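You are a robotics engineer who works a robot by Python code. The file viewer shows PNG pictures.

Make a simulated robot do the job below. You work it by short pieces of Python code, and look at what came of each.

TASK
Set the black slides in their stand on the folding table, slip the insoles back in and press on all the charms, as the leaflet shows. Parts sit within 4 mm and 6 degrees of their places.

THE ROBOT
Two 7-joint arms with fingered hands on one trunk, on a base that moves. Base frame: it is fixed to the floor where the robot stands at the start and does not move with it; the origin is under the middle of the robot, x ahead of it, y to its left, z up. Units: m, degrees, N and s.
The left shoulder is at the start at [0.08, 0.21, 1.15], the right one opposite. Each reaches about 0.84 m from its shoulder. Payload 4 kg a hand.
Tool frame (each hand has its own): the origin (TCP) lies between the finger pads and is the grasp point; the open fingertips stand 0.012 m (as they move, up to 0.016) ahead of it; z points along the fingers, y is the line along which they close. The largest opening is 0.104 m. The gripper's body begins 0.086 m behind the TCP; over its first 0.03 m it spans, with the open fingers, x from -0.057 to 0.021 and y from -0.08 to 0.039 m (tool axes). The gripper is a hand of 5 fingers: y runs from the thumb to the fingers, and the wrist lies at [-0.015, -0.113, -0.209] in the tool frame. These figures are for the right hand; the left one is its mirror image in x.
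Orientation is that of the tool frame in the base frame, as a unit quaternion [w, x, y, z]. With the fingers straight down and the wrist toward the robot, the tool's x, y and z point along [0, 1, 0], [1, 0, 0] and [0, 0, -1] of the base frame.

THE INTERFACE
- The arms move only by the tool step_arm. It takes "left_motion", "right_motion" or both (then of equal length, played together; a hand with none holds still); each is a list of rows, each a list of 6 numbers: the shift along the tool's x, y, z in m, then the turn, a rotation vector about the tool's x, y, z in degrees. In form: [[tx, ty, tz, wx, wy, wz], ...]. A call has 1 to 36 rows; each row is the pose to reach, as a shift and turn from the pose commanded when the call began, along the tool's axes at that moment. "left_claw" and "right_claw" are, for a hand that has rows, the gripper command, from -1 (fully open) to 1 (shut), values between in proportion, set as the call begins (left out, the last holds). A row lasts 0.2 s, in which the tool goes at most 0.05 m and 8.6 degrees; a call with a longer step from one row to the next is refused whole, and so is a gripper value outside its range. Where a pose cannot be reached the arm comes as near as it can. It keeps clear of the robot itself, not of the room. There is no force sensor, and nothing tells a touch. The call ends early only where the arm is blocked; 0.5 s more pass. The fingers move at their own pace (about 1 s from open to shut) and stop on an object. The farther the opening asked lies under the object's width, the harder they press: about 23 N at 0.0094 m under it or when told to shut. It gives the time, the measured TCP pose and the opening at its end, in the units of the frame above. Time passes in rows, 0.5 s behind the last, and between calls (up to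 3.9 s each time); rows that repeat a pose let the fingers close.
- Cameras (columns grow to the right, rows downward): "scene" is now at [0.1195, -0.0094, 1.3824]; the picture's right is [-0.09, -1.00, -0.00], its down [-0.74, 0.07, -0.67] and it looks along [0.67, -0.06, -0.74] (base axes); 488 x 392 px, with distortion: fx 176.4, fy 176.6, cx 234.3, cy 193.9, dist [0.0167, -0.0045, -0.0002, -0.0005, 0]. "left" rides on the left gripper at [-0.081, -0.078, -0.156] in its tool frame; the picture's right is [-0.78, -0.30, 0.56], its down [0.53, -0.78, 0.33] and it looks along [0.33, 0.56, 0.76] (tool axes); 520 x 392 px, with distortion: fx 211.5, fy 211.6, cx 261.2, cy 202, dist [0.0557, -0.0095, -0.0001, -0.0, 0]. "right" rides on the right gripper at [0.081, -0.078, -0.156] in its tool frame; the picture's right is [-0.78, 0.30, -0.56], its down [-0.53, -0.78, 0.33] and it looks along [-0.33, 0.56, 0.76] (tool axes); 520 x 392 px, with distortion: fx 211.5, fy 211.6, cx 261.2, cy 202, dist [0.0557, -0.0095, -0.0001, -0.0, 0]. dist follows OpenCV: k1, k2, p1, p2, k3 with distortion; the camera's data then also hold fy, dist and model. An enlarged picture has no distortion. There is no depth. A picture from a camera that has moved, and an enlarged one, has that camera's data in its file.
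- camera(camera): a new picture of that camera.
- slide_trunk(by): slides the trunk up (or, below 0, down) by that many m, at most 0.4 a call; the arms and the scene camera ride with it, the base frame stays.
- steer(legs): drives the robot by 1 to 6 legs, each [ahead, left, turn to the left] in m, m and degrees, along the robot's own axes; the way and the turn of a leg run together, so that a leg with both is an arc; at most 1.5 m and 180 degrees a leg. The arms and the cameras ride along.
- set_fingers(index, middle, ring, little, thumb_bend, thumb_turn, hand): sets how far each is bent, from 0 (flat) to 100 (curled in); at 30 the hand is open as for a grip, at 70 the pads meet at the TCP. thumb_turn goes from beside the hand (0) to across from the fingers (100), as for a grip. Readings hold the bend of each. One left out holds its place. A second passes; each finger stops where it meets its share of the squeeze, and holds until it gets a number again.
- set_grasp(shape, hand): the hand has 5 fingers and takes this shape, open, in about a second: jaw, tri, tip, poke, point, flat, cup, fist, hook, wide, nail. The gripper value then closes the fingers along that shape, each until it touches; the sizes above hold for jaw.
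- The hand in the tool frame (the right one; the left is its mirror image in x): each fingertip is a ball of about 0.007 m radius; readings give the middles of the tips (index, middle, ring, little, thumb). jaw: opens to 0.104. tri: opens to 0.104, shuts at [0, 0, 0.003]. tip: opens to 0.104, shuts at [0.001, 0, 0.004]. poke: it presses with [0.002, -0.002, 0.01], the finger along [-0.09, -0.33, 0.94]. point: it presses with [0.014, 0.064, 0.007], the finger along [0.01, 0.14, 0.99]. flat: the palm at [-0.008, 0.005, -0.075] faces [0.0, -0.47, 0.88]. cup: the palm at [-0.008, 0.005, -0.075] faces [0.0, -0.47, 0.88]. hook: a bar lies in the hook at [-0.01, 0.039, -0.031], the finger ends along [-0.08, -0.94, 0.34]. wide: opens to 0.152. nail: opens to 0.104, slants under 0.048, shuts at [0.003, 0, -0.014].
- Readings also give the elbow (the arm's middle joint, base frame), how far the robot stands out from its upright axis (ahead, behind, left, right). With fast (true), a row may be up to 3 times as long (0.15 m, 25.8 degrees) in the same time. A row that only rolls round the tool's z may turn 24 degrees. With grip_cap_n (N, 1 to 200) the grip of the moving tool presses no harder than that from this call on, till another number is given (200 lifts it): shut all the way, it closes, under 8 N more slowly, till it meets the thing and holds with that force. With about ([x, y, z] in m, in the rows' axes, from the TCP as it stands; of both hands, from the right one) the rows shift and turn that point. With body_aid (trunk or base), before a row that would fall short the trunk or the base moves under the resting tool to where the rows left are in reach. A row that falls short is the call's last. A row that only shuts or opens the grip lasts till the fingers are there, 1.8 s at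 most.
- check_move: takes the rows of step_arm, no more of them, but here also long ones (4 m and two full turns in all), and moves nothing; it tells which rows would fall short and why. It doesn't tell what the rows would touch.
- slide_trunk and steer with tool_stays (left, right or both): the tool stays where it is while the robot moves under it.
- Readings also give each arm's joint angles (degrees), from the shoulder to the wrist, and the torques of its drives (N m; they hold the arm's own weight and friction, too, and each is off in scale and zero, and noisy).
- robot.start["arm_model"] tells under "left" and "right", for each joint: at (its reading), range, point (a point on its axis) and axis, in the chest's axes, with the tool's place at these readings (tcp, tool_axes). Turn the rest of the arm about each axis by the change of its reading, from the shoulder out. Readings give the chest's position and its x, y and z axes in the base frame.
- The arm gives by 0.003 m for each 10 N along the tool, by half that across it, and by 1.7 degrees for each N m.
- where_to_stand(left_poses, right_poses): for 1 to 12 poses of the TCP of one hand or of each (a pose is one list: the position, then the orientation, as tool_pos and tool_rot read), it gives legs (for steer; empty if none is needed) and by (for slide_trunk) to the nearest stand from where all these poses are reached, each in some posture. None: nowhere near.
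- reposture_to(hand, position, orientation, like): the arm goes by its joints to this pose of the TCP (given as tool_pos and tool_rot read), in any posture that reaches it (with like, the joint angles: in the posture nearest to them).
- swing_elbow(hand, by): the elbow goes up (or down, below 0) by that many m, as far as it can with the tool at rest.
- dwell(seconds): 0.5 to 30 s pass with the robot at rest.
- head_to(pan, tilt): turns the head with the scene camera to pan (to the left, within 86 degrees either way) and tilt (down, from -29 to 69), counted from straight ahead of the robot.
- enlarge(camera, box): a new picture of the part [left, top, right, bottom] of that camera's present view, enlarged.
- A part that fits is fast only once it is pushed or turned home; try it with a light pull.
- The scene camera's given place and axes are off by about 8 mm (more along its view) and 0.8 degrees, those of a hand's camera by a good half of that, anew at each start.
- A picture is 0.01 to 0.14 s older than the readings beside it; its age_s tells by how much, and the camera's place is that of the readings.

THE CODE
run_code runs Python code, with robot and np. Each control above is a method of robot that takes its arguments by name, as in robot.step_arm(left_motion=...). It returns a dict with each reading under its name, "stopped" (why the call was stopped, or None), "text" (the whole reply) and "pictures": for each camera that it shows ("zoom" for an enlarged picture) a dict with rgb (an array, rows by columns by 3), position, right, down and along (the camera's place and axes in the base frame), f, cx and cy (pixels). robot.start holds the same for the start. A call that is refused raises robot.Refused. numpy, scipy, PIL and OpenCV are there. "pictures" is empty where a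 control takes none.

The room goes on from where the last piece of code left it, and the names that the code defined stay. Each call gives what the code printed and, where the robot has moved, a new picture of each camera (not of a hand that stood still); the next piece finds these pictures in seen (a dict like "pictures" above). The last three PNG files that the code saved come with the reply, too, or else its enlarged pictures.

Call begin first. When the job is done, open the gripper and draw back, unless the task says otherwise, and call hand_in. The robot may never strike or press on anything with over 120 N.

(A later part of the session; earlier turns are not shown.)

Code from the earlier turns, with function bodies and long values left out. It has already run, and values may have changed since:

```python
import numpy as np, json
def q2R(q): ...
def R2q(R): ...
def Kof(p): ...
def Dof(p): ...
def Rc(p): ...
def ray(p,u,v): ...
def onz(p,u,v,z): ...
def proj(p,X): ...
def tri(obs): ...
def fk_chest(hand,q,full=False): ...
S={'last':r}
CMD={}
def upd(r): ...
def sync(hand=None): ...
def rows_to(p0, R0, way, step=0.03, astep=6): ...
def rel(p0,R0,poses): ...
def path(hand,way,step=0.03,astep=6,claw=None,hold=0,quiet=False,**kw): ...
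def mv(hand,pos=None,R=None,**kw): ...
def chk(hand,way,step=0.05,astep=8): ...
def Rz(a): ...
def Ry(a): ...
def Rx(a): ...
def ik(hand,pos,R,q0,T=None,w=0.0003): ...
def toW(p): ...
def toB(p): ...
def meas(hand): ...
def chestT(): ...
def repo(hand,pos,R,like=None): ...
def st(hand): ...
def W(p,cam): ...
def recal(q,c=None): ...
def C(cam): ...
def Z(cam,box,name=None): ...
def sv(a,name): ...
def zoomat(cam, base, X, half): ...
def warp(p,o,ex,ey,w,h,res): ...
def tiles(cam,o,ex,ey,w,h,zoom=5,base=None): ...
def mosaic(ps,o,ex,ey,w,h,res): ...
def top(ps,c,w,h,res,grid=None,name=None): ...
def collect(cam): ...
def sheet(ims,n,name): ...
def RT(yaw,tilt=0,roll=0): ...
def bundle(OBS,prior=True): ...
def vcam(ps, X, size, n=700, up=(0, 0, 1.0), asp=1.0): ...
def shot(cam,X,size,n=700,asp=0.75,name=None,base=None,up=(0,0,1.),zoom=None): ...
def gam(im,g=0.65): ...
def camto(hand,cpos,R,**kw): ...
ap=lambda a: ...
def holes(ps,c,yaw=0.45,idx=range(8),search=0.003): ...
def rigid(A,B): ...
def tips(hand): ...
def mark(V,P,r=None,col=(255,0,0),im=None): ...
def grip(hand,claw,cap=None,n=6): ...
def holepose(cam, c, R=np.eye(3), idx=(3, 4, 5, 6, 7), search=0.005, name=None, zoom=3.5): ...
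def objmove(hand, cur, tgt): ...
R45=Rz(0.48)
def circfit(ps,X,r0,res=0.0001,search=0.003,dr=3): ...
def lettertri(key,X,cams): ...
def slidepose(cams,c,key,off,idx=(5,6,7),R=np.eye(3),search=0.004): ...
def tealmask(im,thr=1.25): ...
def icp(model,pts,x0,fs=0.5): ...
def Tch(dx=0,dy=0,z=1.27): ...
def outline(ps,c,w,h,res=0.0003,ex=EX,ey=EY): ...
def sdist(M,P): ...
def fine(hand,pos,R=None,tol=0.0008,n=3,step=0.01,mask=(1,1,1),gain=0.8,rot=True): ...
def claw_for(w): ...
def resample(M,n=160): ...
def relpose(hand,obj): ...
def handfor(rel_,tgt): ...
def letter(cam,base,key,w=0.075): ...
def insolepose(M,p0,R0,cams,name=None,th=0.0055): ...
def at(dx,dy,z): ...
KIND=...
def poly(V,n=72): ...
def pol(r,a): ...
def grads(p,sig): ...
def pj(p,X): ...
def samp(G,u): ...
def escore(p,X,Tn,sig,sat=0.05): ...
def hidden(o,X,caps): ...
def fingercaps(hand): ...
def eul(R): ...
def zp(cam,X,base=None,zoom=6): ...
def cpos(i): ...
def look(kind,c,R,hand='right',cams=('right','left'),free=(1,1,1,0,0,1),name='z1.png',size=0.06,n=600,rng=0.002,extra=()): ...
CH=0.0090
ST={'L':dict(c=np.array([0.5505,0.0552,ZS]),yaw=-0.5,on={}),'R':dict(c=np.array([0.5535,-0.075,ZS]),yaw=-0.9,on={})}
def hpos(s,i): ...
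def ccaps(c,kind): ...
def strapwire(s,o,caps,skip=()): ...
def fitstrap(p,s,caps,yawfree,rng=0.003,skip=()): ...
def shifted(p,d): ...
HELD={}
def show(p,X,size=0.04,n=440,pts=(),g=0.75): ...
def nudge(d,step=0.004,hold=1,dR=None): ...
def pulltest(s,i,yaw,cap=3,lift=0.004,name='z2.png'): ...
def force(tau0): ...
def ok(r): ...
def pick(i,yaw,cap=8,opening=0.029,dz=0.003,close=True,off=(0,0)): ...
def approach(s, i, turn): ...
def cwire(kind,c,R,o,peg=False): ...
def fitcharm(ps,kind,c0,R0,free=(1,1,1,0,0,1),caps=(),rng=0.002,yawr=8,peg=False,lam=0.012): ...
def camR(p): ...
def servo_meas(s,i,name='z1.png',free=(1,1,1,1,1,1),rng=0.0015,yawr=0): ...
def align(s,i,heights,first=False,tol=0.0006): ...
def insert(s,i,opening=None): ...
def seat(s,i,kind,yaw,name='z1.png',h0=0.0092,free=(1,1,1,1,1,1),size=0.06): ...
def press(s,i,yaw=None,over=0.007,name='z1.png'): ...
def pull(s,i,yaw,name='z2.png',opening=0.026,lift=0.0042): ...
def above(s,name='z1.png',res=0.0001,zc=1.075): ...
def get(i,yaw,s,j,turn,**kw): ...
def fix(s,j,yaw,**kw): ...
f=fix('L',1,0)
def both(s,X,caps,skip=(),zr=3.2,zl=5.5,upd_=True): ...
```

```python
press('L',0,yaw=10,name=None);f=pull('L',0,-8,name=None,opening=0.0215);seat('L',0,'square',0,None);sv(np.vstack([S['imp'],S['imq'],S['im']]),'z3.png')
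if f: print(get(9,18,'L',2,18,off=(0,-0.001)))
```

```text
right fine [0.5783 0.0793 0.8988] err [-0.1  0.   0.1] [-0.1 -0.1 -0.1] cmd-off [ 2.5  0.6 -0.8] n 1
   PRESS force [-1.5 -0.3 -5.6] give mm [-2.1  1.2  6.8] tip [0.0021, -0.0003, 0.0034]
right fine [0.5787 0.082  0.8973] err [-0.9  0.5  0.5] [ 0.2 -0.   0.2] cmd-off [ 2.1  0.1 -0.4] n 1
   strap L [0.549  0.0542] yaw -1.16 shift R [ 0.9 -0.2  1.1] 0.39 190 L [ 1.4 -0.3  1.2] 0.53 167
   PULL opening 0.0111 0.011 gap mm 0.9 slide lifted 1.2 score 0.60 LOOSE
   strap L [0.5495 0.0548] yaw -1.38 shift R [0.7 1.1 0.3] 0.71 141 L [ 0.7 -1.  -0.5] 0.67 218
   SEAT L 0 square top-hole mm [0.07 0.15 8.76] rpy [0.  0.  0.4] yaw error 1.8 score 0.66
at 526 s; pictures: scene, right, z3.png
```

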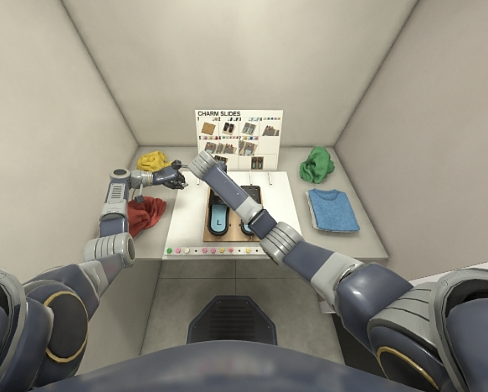

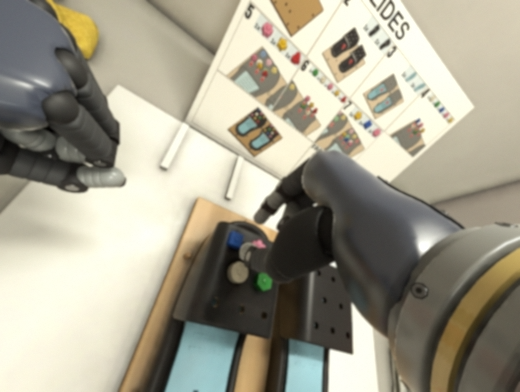

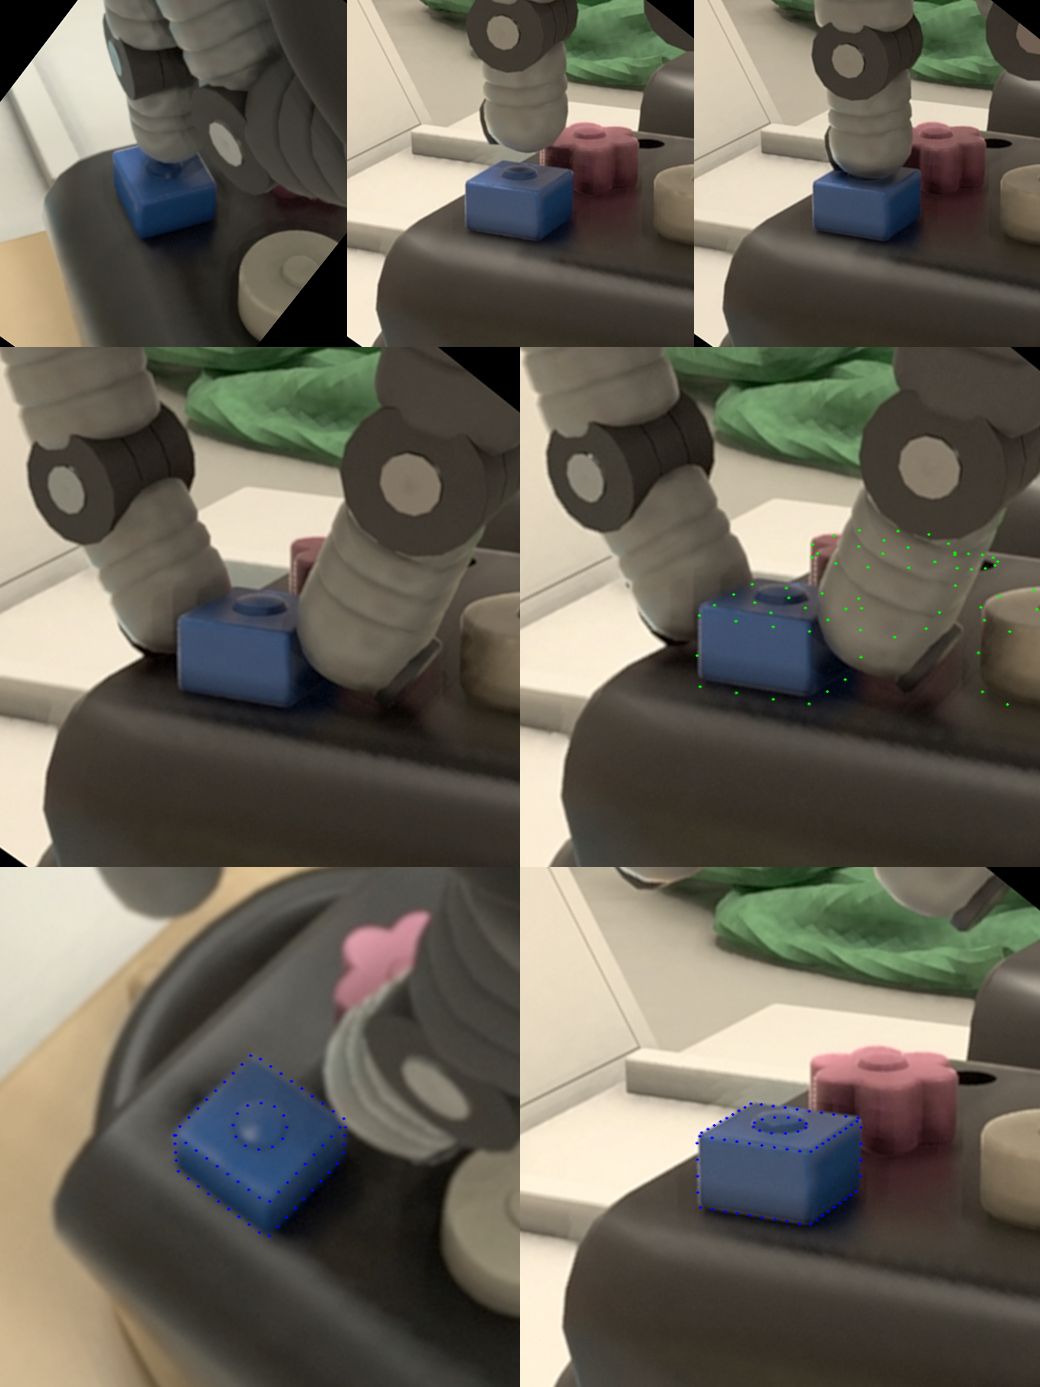

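```python
def pull(s,i,yaw,name='z2.png',opening=0.026,lift=0.0056):
    v=ST[s]['on'][i];c=hpos(s,i)+[0,0,v['h']];Rg=RT(yaw)
    if CMD['right'][0][2]<0.914: nudge([0,0,0.915-CMD['right'][0][2]],step=0.01)
    if S['last']['right_shape']!='tip': upd(robot.set_grasp(shape='tip',hand='right'))
    ok(mv('right',c+[0,0,0.028],Rg,step=0.015,astep=5,hold=3,quiet=True,claw=claw_for(opening),grip_cap_n=8))
    fine('right',c+[0,0,0.012],Rg,n=2,step=0.008,tol=0.001);ok(nudge([0,0,-0.0098],step=0.003))
    upd(robot.step_arm(right_motion=[[0]*6]*10,right_claw=1.0,grip_cap_n=3.5));w=S['last']['right_opening'];z0=meas('right')[0][2]
    a0=zp('left',c);nudge([0.001,0,lift],step=0.002,hold=2);z1=meas('right')[0][2]
    caps=fingercaps('right');old=ST[s]['on'].pop(i);sv_=(ST[s]['c'].copy(),ST[s]['yaw']);h=hpos(s,i)
    a,b,d,d2=both(s,c,caps+ccaps(c,v['kind']),skip=(i,));h=hpos(s,i)
    oc=[(q-d,r) for q,r in caps]+[q for j,u in ST[s]['on'].items() for q in ccaps(hpos(s,j)+[0,0,u['h']],u['kind'])]
    res=[fitcharm([a,b],v['kind'],h+[0,0,z],Rz(v['yaw']+ST[s]['yaw']),(1,1,1,1,1,0),oc,0.0005,yawr=0) for z in (0.009,0.012)]
    cc,R,sc=max(res,key=lambda x:x[2]);ST[s]['on'][i]=old;ST[s]['c'],ST[s]['yaw']=sv_
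    gap=(cc-h)[2]*1000-8.9;fast=gap<1.3
    print('   PULL opening',w,S['last']['right_opening'],'hand up %.1f'%((z1-z0)*1000),'gap mm %.1f'%gap,'slide lifted %.1f'%(d2[2]*1000),'score %.2f'%sc,'FAST' if fast else 'LOOSE')
    S['imq']=np.hstack([show(a0,c,0.06,520),show(shifted(b,-d2),c,0.06,520)])
    nudge([-0.001,0,-lift+0.0005],step=0.002);upd(robot.step_arm(right_motion=[[0]*6]*5,right_claw=claw_for(opening),grip_cap_n=8))
    nudge([0,0,0.012],step=0.004,hold=0);nudge([0,0,0.022],step=0.01)
    if name: sv(S['imq'],name)
    return fast
def fix(s,j,yaw,pyaw=None,**kw):
    press(s,j,yaw=pyaw,over=0.011,name=None);f=pull(s,j,yaw,name=None,**kw);v=ST[s]['on'][j];seat(s,j,v['kind'],v['goal'],None)
    sv(np.vstack([S['imp'],S['imq'],S['im']]),'z3.png');return f
print(fix('L',0,-3,10,opening=0.0215))
```

```text
right fine [0.5785 0.0805 0.8998] err [-0.4  0.7  1.1] [0.4 0.2 0.1] cmd-off [ 1.1 -0.4 -0.2] n 1
   PRESS force [  3.8   3.4 -12.4] give mm [-1.2  0.7  9.5] tip [0.0016, -0.0002, 0.0035]
right fine [0.5798 0.0822 0.8965] err [-0.3  0.1 -0.3] [-0.2  0.3 -0.2] cmd-off [ 2.2  0.5 -1.6] n 1
   strap L [0.5495 0.0548] yaw -1.27 shift R [-1.4  0.6  0.1] 0.45 172 L [ 0.7 -1.5 -1.1] 0.61 161
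   PULL opening 0.0057 0.0053 hand up 2.1 gap mm 0.0 slide lifted -1.1 score 0.59 FAST
   strap L [0.5493 0.0549] yaw -1.40 shift R [-0.8  0.6  1. ] 0.71 153 L [ 0.1 -0.6 -1.6] 0.65 219
   SEAT L 0 square top-hole mm [-0.22  0.55  8.93] rpy [0.2 0.6 0.8] yaw error 2.2 score 0.63
True
at 551 s; pictures: scene, right, z3.png
```

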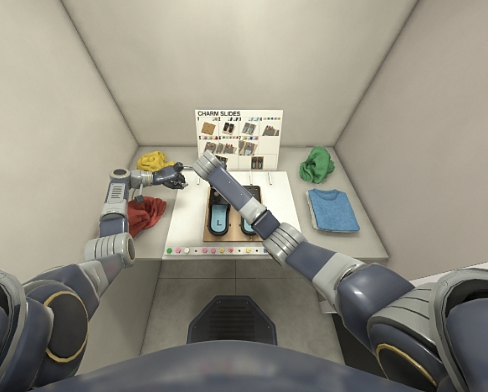

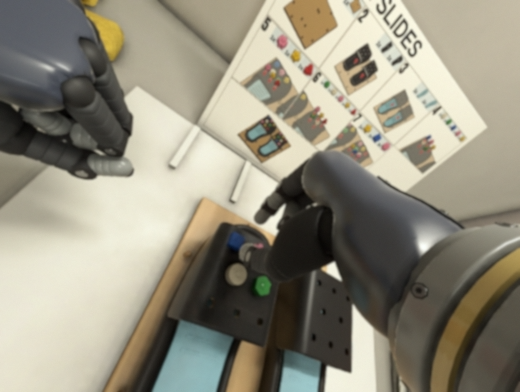

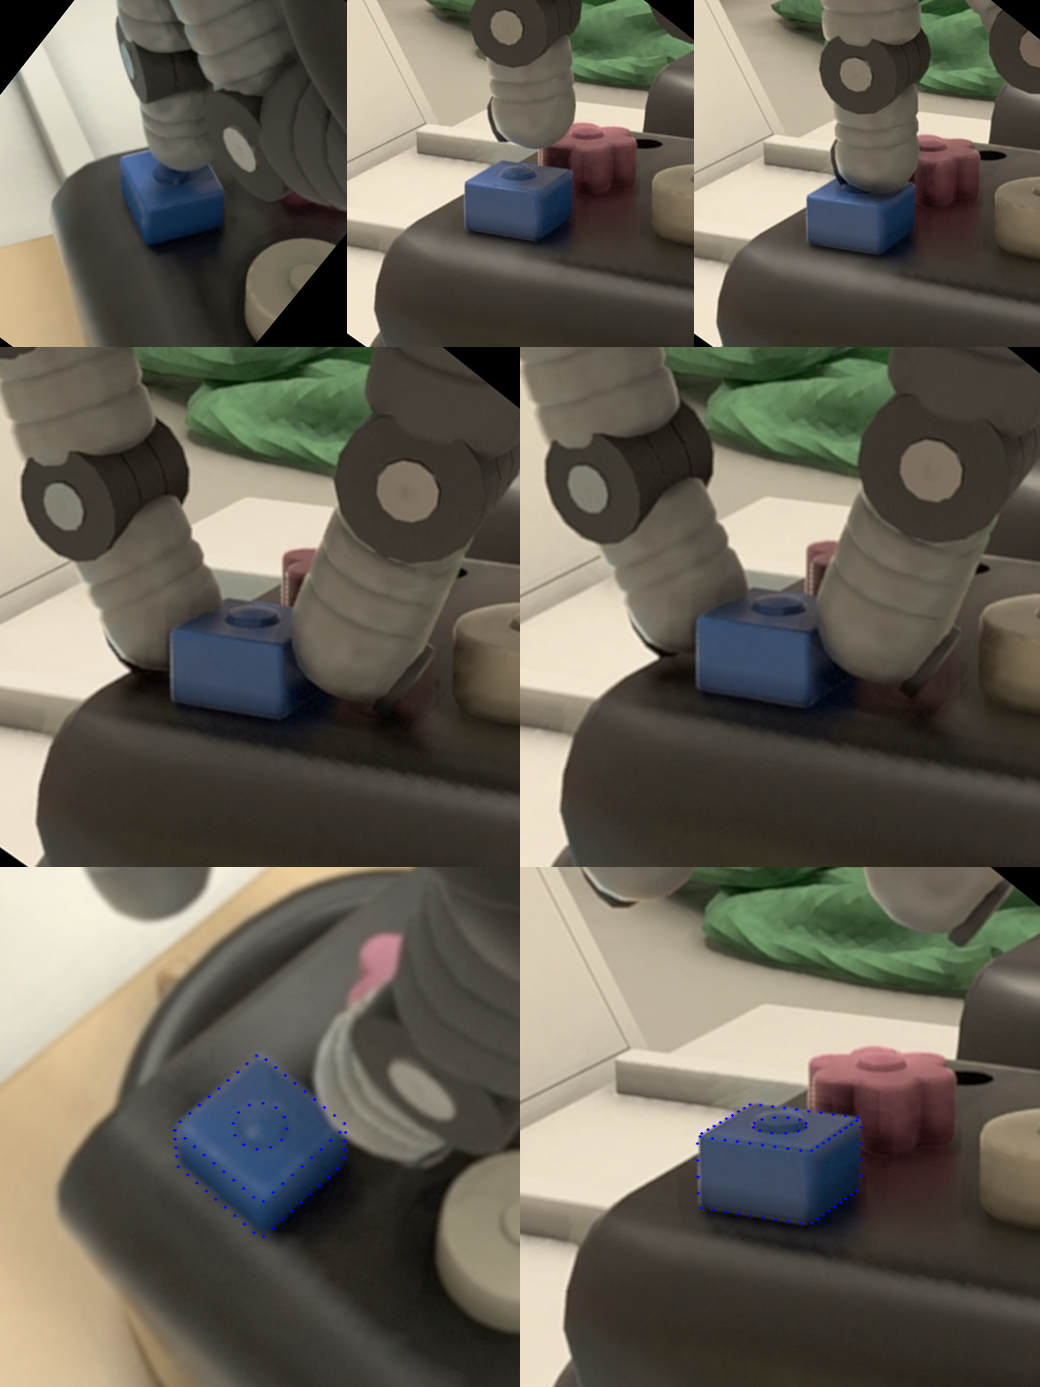

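```python
print(get(9,18,'L',2,18,off=(0,-0.001)))
```

```text
right fine [ 0.3329 -0.0625  0.8293] err [ 0.3  0.2 -0.5] [0.4 0.1 0.4] cmd-off [ 1.8  1.1 -1.2] n 0
   seen [ 0.3337 -0.0635  0.8098] [0.  0.  0.7] 0.60
right fine [ 0.332  -0.0639  0.8159] err [-0.3 -0.5  0.1] [-0.1  0.2 -0.1] cmd-off [ 1.5  0.8 -0.7] n 0
right fine [ 0.3319 -0.0636  0.8134] err [-0.3 -0.2  0.6] [-0.1  0.2 -0.1] cmd-off [ 1.7  1.2 -0.2] n 1
   at grip: in tool mm [0.1 1.2 3.6] [0.  0.  0.4] 0.59
   picked star opening 0.0116 in tool [ 2.  -2.8  2.5] [  0.    0.  -12.1] 0.61
   strap L [0.5492 0.0547] yaw -1.09 shift R [-0.6 -0.4  0.2] 0.72 406 L [ 0.2 -0.3 -1.6] 0.70 321
   held star tip-hole mm [-2.8  1.9 16.3] rpy [-4.  -0.9 15.3] score 0.64 in cam [ -9.2  26.7 192.9]
   strap L [0.5493 0.0549] yaw -0.85 shift R [-0.2  0.3  0.3] 0.73 359 L [ 0.2 -0.7 -1.7] 0.71 331
   held star tip-hole mm [-0.   0.4  5.6] rpy [-4.6 -1.9 15.8] score 0.66 in cam [ -9.1  26.4 192.1]
   strap L [0.5494 0.055 ] yaw -0.74 shift R [-0.3 -0.2  1.3] 0.71 363 L [ 0.  -0.6 -1.6] 0.72 345
   held star tip-hole mm [-0.   0.1  2.8] rpy [-4.6 -1.5 17.1] score 0.66 in cam [ -9.2  26.5 192.6]
True
at 570 s; pictures: scene, right, z1.png, z0.png
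```

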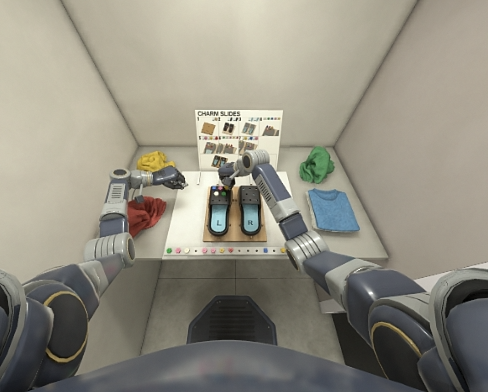

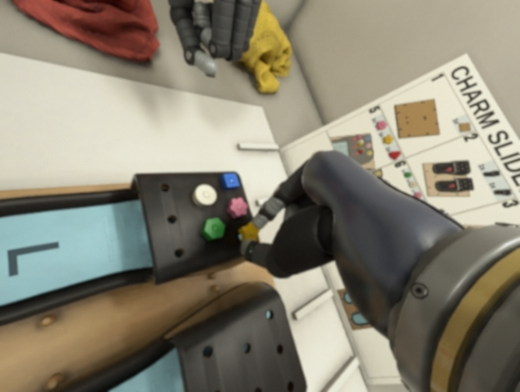

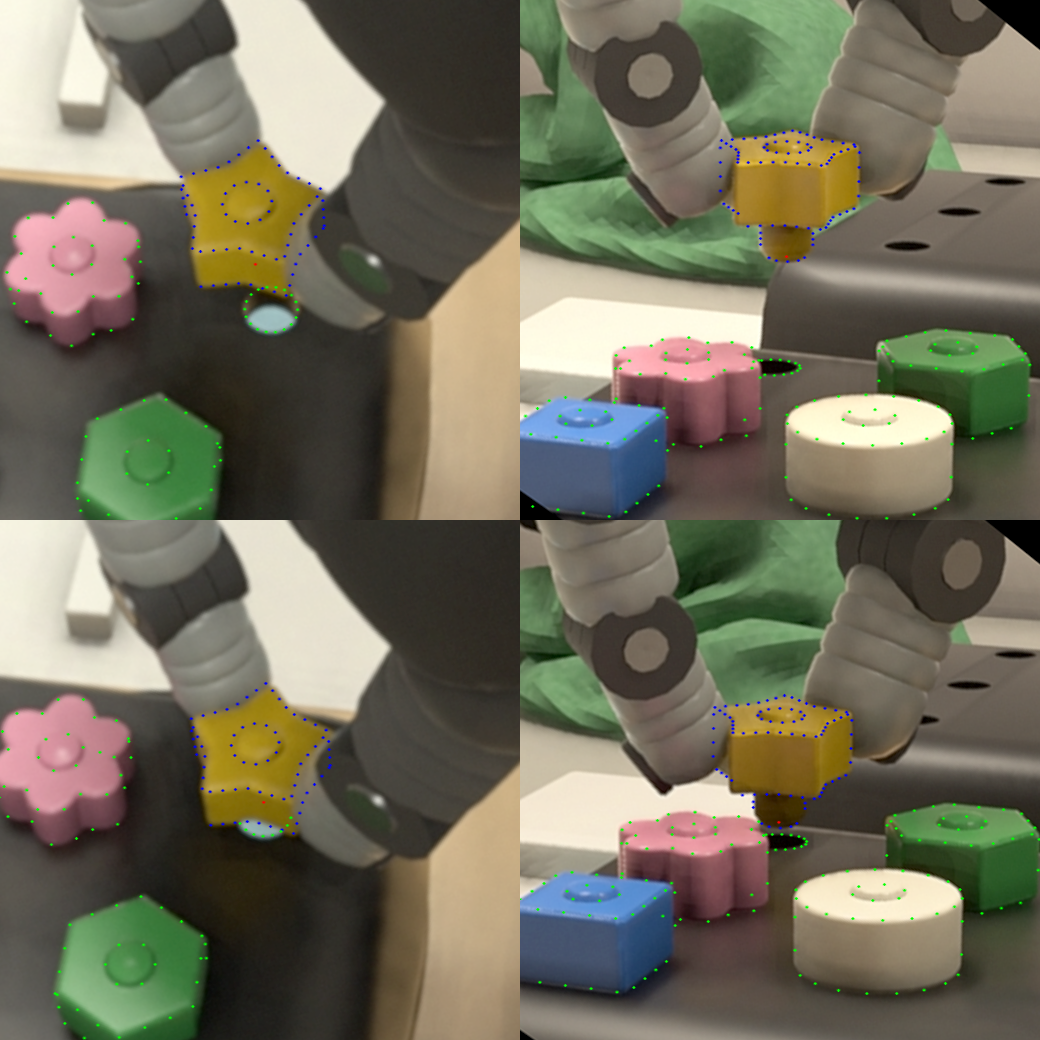

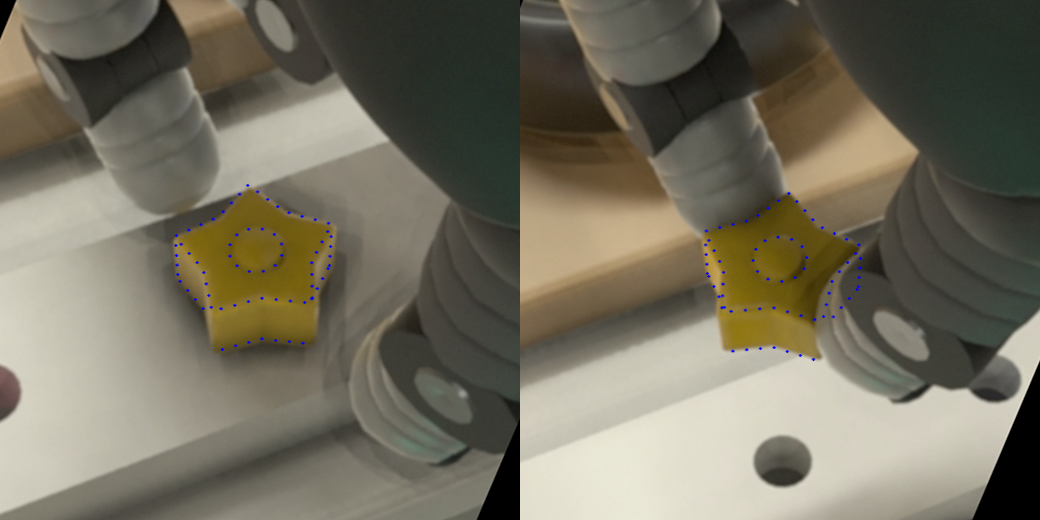

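```python
g=align('L',2,(0.002,));print(g)
if g: print(insert('L',2,opening=0.025))
```

```text
strap L [0.5494 0.0551] yaw -0.72 shift R [-0.4 -0.2  1.3] 0.71 363 L [-0.  -0.6 -1.6] 0.72 347
   held star tip-hole mm [0.  0.  2.9] rpy [-4.9 -1.9 16.9] score 0.67 in cam [ -9.2  26.5 192.6]
   strap L [0.5495 0.0551] yaw -0.76 shift R [ 0.  -0.1  0.3] 0.73 355 L [-0.1 -0.6 -1.6] 0.71 357
   held star tip-hole mm [-0.2 -0.3  0.4] rpy [-2.2 -2.3 16.6] score 0.67 in cam [ -9.4  26.6 192.9]
True
   strap L [0.5495 0.0549] yaw -0.84 shift R [ 0.2 -0.3  0.1] 0.74 336 L [-0.1 -0.4 -1.6] 0.72 370
   held star tip-hole mm [-0.2 -0.2 -3.8] rpy [-1.1 -1.7 18.9] score 0.68 in cam [ -8.8  26.6 192.2]
   strap L [0.5493 0.055 ] yaw -0.72 shift R [-0.9  0.1 -0. ] 0.74 396 L [ 0.1 -0.6 -1.6] 0.74 346
   SEAT L 2 star top-hole mm [-0.55 -0.11  8.96] rpy [-2.1 -0.6 17. ] yaw error -0.3 score 0.66
True
at 575 s; pictures: scene, right, z2.png, z1.png
```

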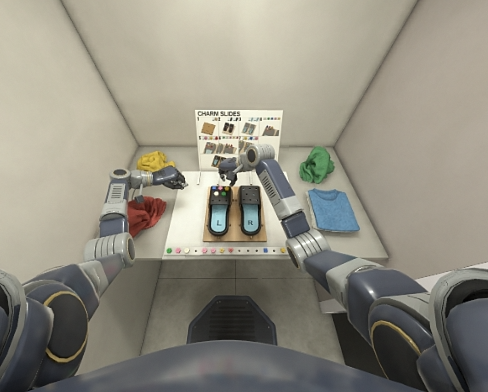

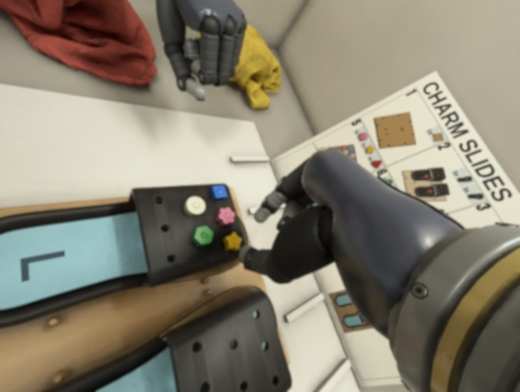

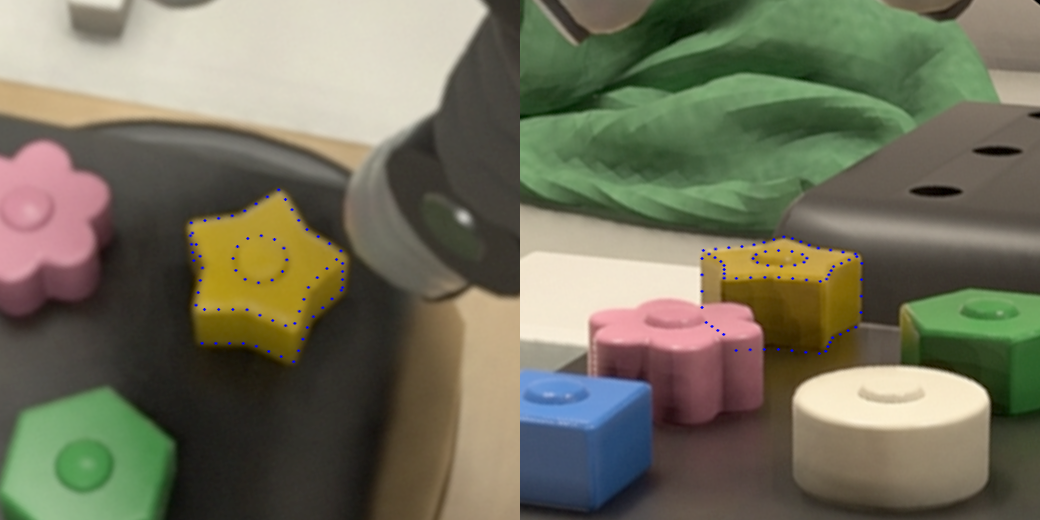

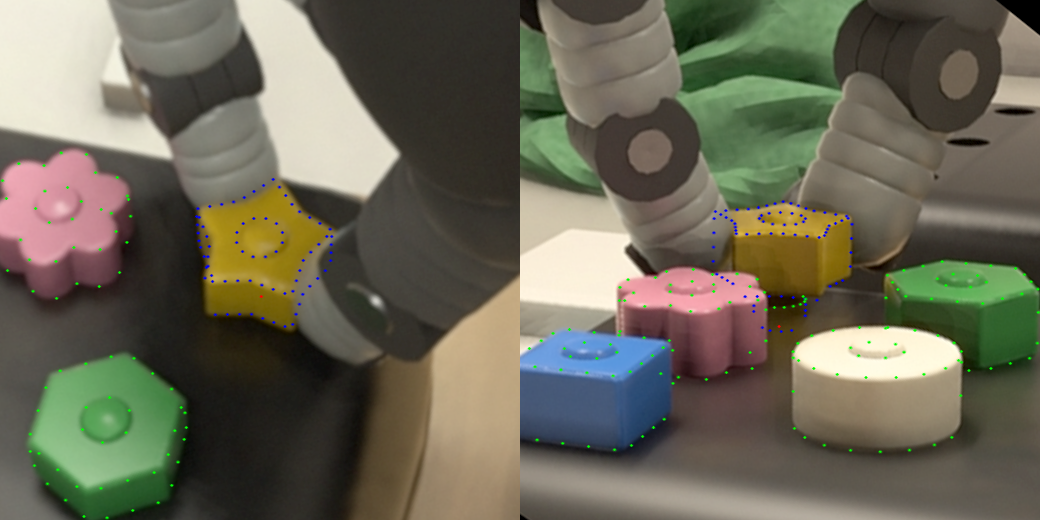

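```python
def pick(i,yaw,cap=8,opening=0.029,dz=0.003,close=True,off=(0,0)):
    c=cpos(i);kind=KIND[i];Rg=RT(yaw+0.45);p0=CMD['right'][0]
    if S['last']['right_shape']!='tip': upd(robot.set_grasp(shape='tip',hand='right'))
    way=[(np.r_[p0[:2],max(p0[2],0.92)],CMD['right'][1]),(np.r_[0.42,(c[1]+p0[1])/2,0.92],Rg),(c+[0.01,0,0.06],Rg),(c+[0,0,0.025],Rg)]
    poses=rows_to(*CMD['right'],way+[(c+[0,0,0.003],Rg)],0.04,8)
    t=robot.check_move(right_motion=rel(*CMD['right'],poses))['text']
    if 'every row is in reach' not in t: print(t);raise RuntimeError('reach')
    ok(path('right',way,step=0.025,claw=claw_for(opening),hold=1,quiet=True,grip_cap_n=cap))
    fine('right',c+[0,0,0.02],Rg,n=1)
    a=zp('right',c,zoom=5);c1,R1,v=fitcharm([a],kind,c,R45,(1,1,0,0,0,1),fingercaps('right'),0.003);print('   seen',c1,eul(R1),'%.2f'%v)
    if v<0.33 or np.linalg.norm(c1-c)>0.0035: sv(show(a,c,0.06,600,[(cwire(kind,c1,R1,a['position'])[0],(0,0,255))]),'z1.png');raise RuntimeError('charm not where expected')
    t=(c+c1)/2+Rg@[off[0],off[1],0];fine('right',t+[0,0,0.006],Rg,n=1,step=0.006);fine('right',t+[0,0,dz],Rg,n=3,step=0.004,tol=0.0007)
    a=zp('right',c,zoom=5);c1,R1,v=fitcharm([a],kind,c,R45,(1,1,0,0,0,1),fingercaps('right'),0.0025);p,Rm=meas('right');e=Rm.T@(c1-p)+[off[0],off[1],0]
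    print('   at grip: in tool mm',np.round(e*1000,1),eul(R1),'%.2f'%v)
    if abs(e[0])>0.0011 and v>0.35: nudge(Rm@[np.clip(e[0],-0.002,0.002)*0.7,0,0])
    im1=show(a,c,0.06,520,[(cwire(kind,c1,R1,a['position'])[0][::2],(0,0,255))])
    if not close: sv(im1,'z1.png');return
    r=upd(robot.step_arm(right_motion=[[0]*6]*7,right_claw=1.0,grip_cap_n=cap))
    nudge([0,0,0.012],step=0.003,hold=0);nudge([0,0,0.035],step=0.01)
    p,Rm=meas('right');a=zp('right',p,zoom=5)
    c2,R2,v=max([fitcharm([a],kind,p+Rm@[0.0007-off[0],-0.0007-off[1],0.0025],Rz(w)@R1,(1,1,0,0,0,1),fingercaps('right'),0.003,yawr=0) for w in ((-12,0,12) if kind!='disc' else (0,))],key=lambda x:x[2])
    HELD.update(kind=kind,p=Rm.T@(c2-p),R=Rm.T@R2,i=i)
    print('   picked',kind,'opening',S['last']['right_opening'],'in tool',np.round(HELD['p']*1000,1),eul(R2),'%.2f'%v)
    sv(np.hstack([im1,show(a,c2,0.06,520,[(cwire(kind,c2,R2,a['position'])[0][::2],(0,0,255))])]),'z1.png')
    if v<0.38: raise RuntimeError('unsure of the hold')
f=fix('L',2,45,25);print(f)
if f: HELD.clear();pick(7,-45,off=(-0.0005,0.0025),opening=0.028)
```

```text
right fine [0.5777 0.0243 0.8998] err [-0.7  0.2  1.1] [ 0.1  0.1 -0.3] cmd-off [ 2.1  0.6 -0.6] n 1
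   PRESS force [  4.9   2.4 -12.4] give mm [-1.5  1.   9.3] tip [0.0018, -0.0011, 0.0034]
right fine [0.5787 0.0266 0.8959] err [-0.2  0.  -1.1] [ 0.1 -0.1  0.1] cmd-off [ 2.3 -0.2 -1.5] n 1
   strap L [0.5491 0.0551] yaw -0.78 shift R [-1.2 -0.2  2. ] 0.73 330 L [-0.2 -0.7 -0.4] 0.71 321
   PULL opening 0.0078 0.0072 hand up 2.6 gap mm 0.3 slide lifted -0.4 score 0.61 FAST
   strap L [0.5491 0.0549] yaw -0.87 shift R [-0.3 -0.1 -0.5] 0.75 382 L [ 0.1 -0.5 -1.5] 0.74 343
   SEAT L 2 star top-hole mm [-0.13  0.46  9.04] rpy [-2.8  0.  17.6] yaw error 0.5 score 0.62
True
right fine [0.3323 0.0048 0.8309] err [ 0.2 -0.6  1.1] [0.  0.  0.1] cmd-off [ 2.4  0.2 -0.6] n 0
   seen [0.3327 0.0054 0.8098] [0.  0.  0.2] 0.61
right fine [0.3336 0.0034 0.8148] err [-0.2  0.1 -1. ] [-0.1 -0.   0.1] cmd-off [ 2.2  0.7 -1.7] n 0
right fine [0.3338 0.0033 0.8133] err [-0.  -0.   0.5] [ 0.2  0.2 -0.2] cmd-off [ 2.   1.4 -1.6] n 2
   at grip: in tool mm [-0.5 -0.7  3.5] [0.  0.  0.3] 0.62
   picked heart opening 0.0133 in tool [-0.2 -1.9  2.5] [0.  0.  3.6] 0.63
at 613 s; pictures: scene, right, z3.png, z1.png
```

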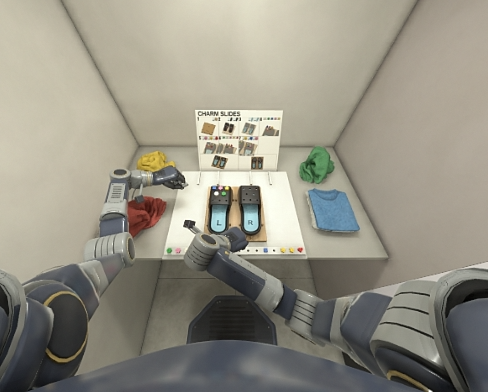

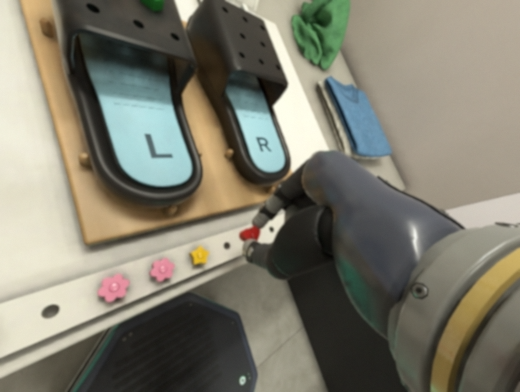

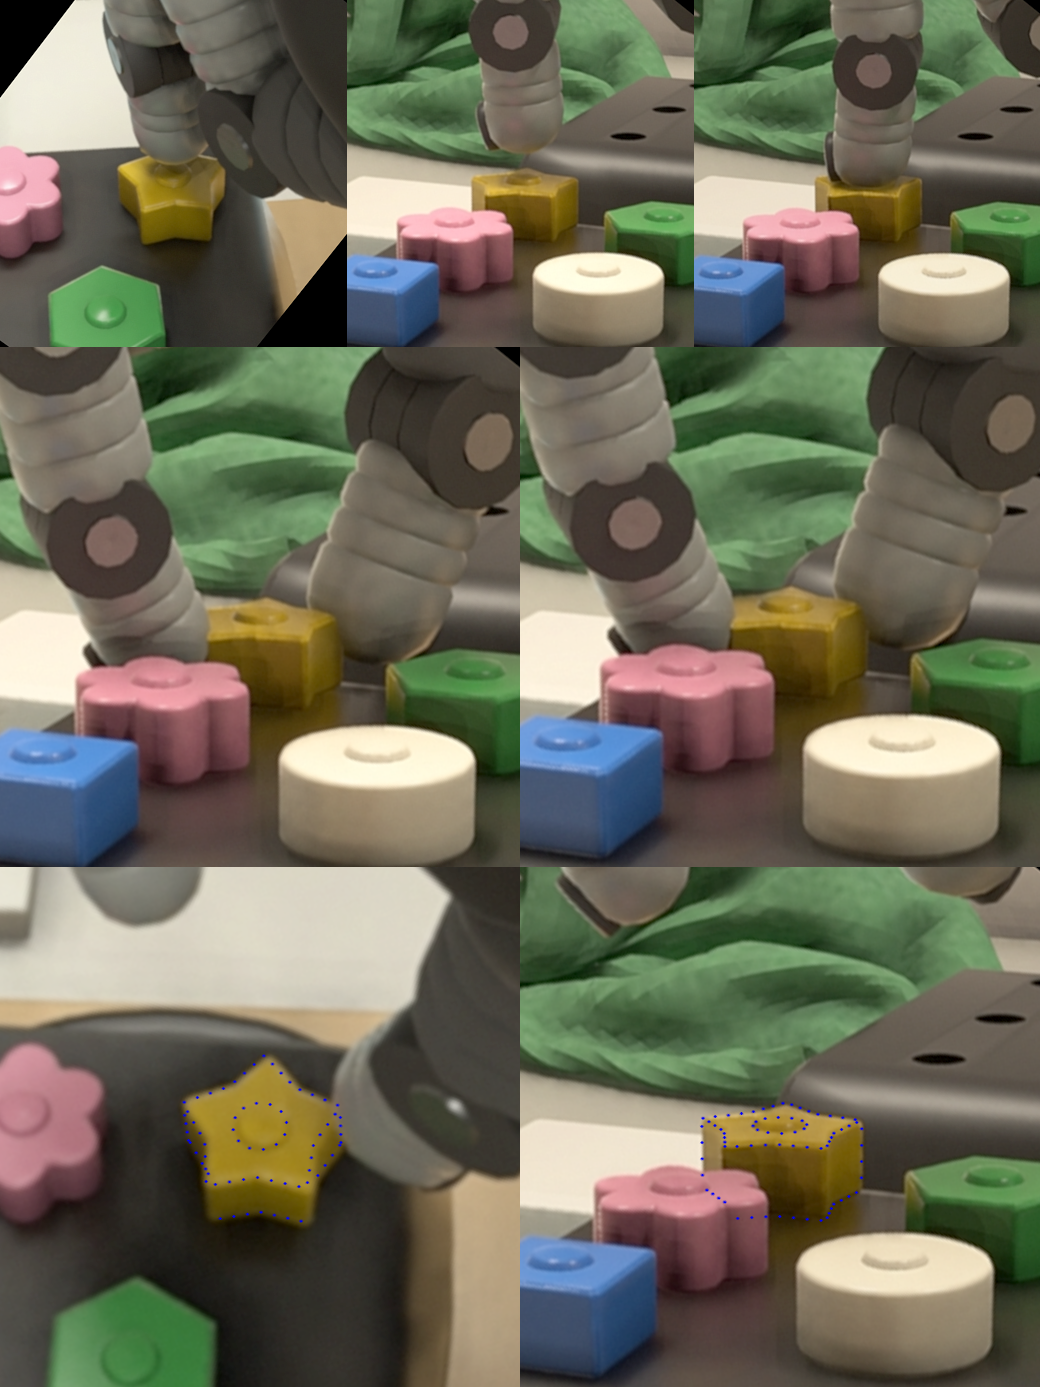

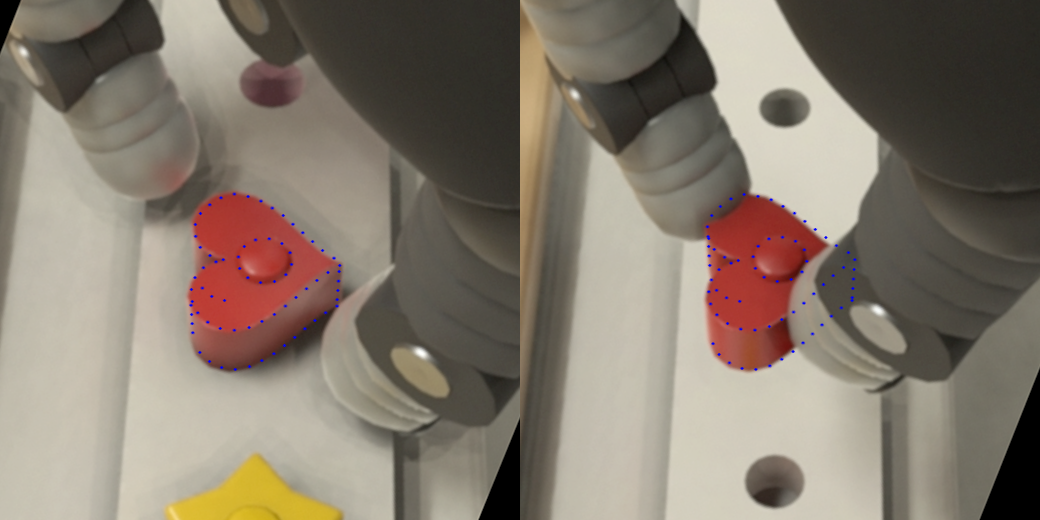

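```python
g=approach('L',7,118);print(g)
if g: print(insert('L',7,opening=0.023))
```

```text
strap L [0.5491 0.0549] yaw -0.93 shift R [ 0.7  0.7 -0.9] 0.42 326 L [ 0.1 -0.2 -1.5] 0.83 221
   held heart tip-hole mm [-4.4 -0.7 16.7] rpy [  0.8   0.  112.1] score 0.60 in cam [ -7.7  30.9 194.6]
   strap L [0.5491 0.0549] yaw -0.92 shift R [-0.4  0.6  0.1] 0.35 334 L [-0.   0.2 -1.3] 0.80 288
   held heart tip-hole mm [-0.1  0.5  5.5] rpy [  0.7   1.  117.4] score 0.54 in cam [ -7.2  30.3 194.1]
   strap L [0.5491 0.0549] yaw -0.96 shift R [-0.5 -0.4 -1. ] 0.34 338 L [ 0.   0.3 -1.4] 0.79 293
   held heart tip-hole mm [-0.  -0.2  1.4] rpy [  1.   -0.1 119.5] score 0.54 in cam [ -7.1  30.5 192.9]
True
   strap L [0.5491 0.0549] yaw -0.89 shift R [ 1.3 -1.2 -0.7] 0.30 333 L [ 0.3 -0.7 -1.7] 0.75 269
   held heart tip-hole mm [-0.5 -0.5 -3.9] rpy [  0.4   0.9 119.1] score 0.57 in cam [ -7.2  30.2 192.3]
   strap L [0.549 0.055] yaw -0.85 shift R [ 0.7  0.8 -1.9] 0.52 316 L [ 0.2 -0.4 -1.6] 0.78 246
   SEAT L 7 heart top-hole mm [-0.38 -0.37  8.97] rpy [  0.4   0.8 117. ] yaw error -0.1 score 0.69
True
at 626 s; pictures: scene, right, z2.png, z1.png
```

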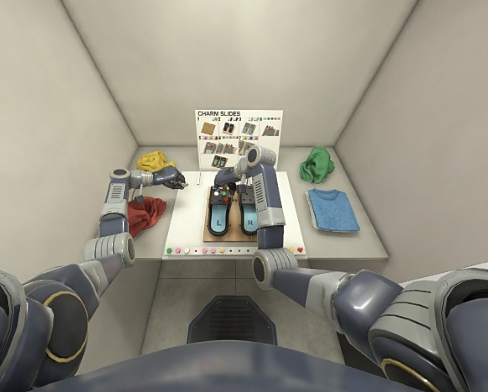

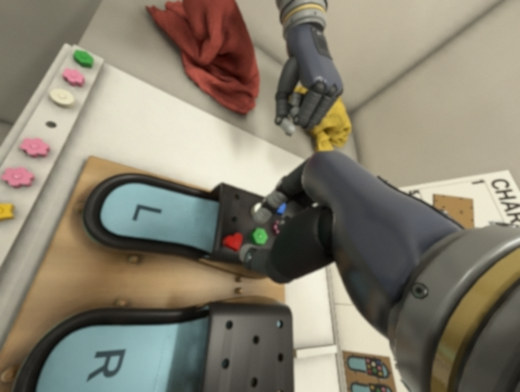

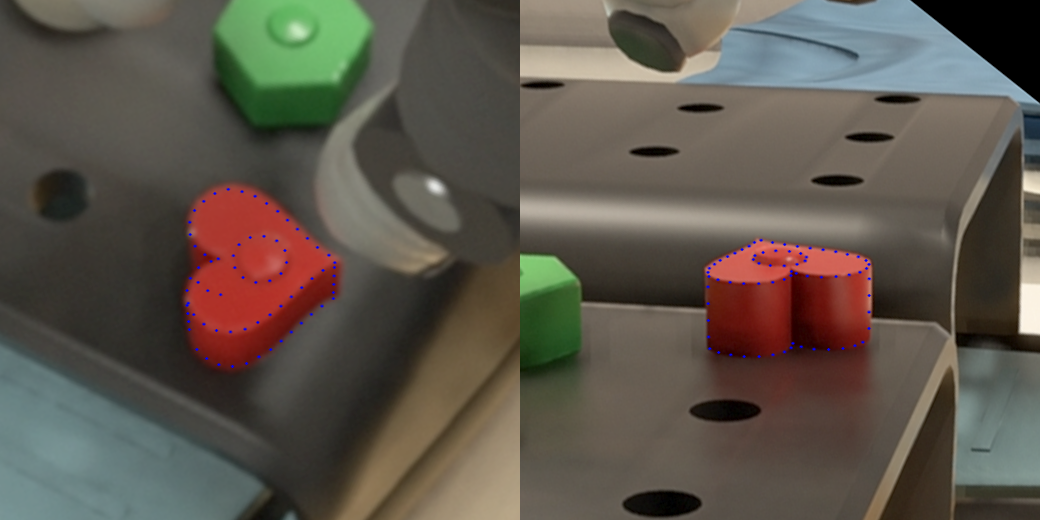

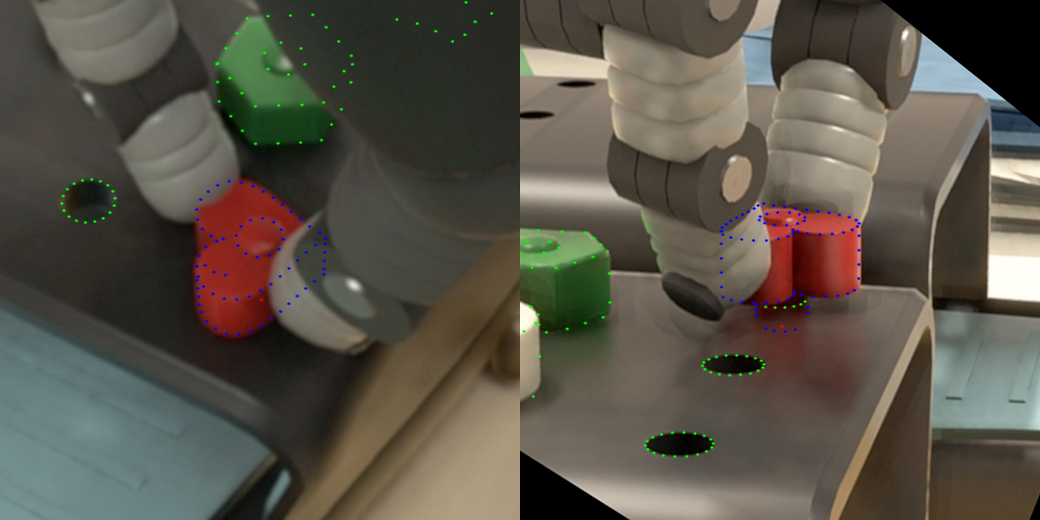

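```python
def repick(s,j,yaw,off=(0,0),opening=0.026):
    v=ST[s]['on'][j];c=hpos(s,j)+[0,0,CH];Rg=RT(yaw);kind=v['kind'];t=c+Rg@[off[0]-0.0005,off[1],0];R1=Rz(v['yaw']+ST[s]['yaw'])
    way=[(t+[0,0,0.035],Rg)]
    tx=robot.check_move(right_motion=rel(*CMD['right'],rows_to(*CMD['right'],way+[(t,Rg)],0.04,8)))['text']
    if 'every row is in reach' not in tx: print(tx);raise RuntimeError('reach')
    ok(path('right',way,step=0.015,astep=5,hold=2,quiet=True,claw=claw_for(opening),grip_cap_n=8))
    fine('right',t+[0,0,0.013],Rg,n=2,step=0.008,tol=0.001);fine('right',t+[0,0,0.0042],Rg,n=2,step=0.003,tol=0.0009)
    upd(robot.step_arm(right_motion=[[0]*6]*7,right_claw=1.0,grip_cap_n=8));ST[s]['on'].pop(j)
    nudge([0.0008,0,0.012],step=0.003,hold=0);nudge([0,0,0.012],step=0.006)
    p,Rm=meas('right');a=zp('right',p,zoom=5);HELD.clear()
    c2,R2,sc=max([fitcharm([a],kind,p+Rm@[0.0007-off[0],-0.0007-off[1],0.0035],Rz(w)@R1,(1,1,0,0,0,1),fingercaps('right'),0.003,yawr=0) for w in (-10,0,10)],key=lambda x:x[2])
    HELD.update(kind=kind,p=Rm.T@(c2-p),R=Rm.T@R2)
    print('   repicked',kind,'opening',S['last']['right_opening'],'in tool',np.round(HELD['p']*1000,1),eul(R2),'%.2f'%sc)
    sv(np.hstack([show(a,c2,0.06,520,[(cwire(kind,c2,R2,a['position'])[0][::2],(0,0,255))]),show(zp('left',c2),c2,0.06,520)]),'z0.png')
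    if sc<0.38: raise RuntimeError('unsure of the hold')
repick('L',7,-18,off=(-0.0003,-0.0025),opening=0.025)
g=approach('L',7,90);print(g)
```

```text
right fine [0.5163 0.0279 0.8972] err [ 0.4  0.4 -0.8] [-0.2  0.   0.2] cmd-off [ 2.9  1.3 -1.9] n 1
right fine [0.5157 0.0279 0.8893] err [-0.2  0.5  0.1] [-0.2  0.   0.2] cmd-off [ 2.5  0.9 -1.1] n 1
   repicked heart opening 0.0 in tool [-2.1 -0.5  3.5] [  0.    0.  102.3] 0.36
Traceback (most recent call last):
  File "code90", line 17, in <module>
    repick('L',7,-18,off=(-0.0003,-0.0025),opening=0.025)
    ~~~~~~^^^^^^^^^^^^^^^^^^^^^^^^^^^^^^^^^^^^^^^^^^^^^^^
  File "code90", line 16, in repick
    if sc<0.38: raise RuntimeError('unsure of the hold')
                ^^^^^^^^^^^^^^^^^^^^^^^^^^^^^^^^^^^^^^^^
RuntimeError: unsure of the hold
at 638 s; pictures: scene, right, z0.png
```

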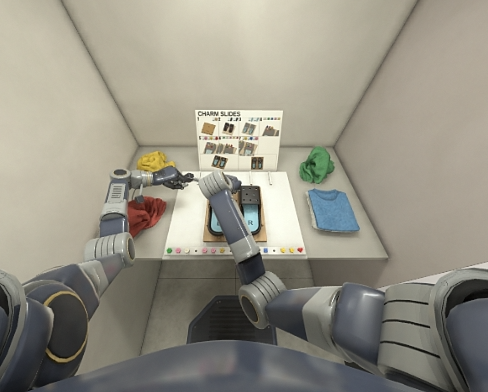

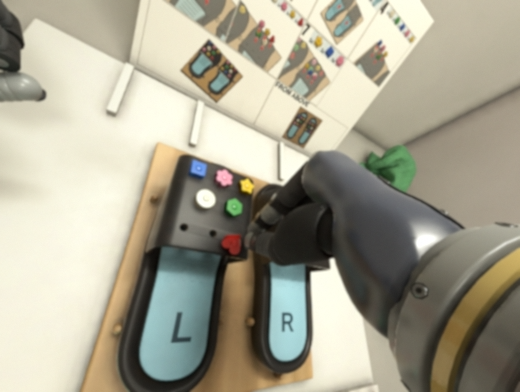

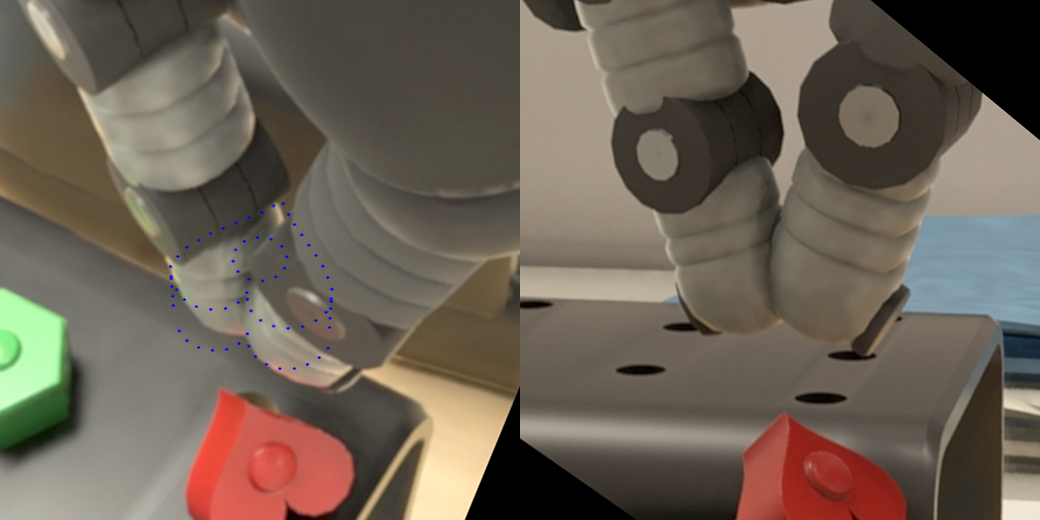

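```python
import inspect
X=hpos('L',7)+[0,0,0.006]
a=zp('right',X,zoom=5);b=zp('left',X,zoom=6)
sv(np.hstack([show(a,X,0.07,640,[(hpos('L',7)[None],(0,255,0))]),show(b,X,0.07,640,[(hpos('L',7)[None],(0,255,0))])]),'z0.png')
print(meas('right'))
```

```text
(array([0.5179, 0.0274, 0.9125]), array([[ 0.3136,  0.9495,  0.0007],
       [ 0.9495, -0.3136,  0.0028],
       [ 0.0028, -0.0002, -1.    ]]))
at 638 s; pictures: z0.png
```

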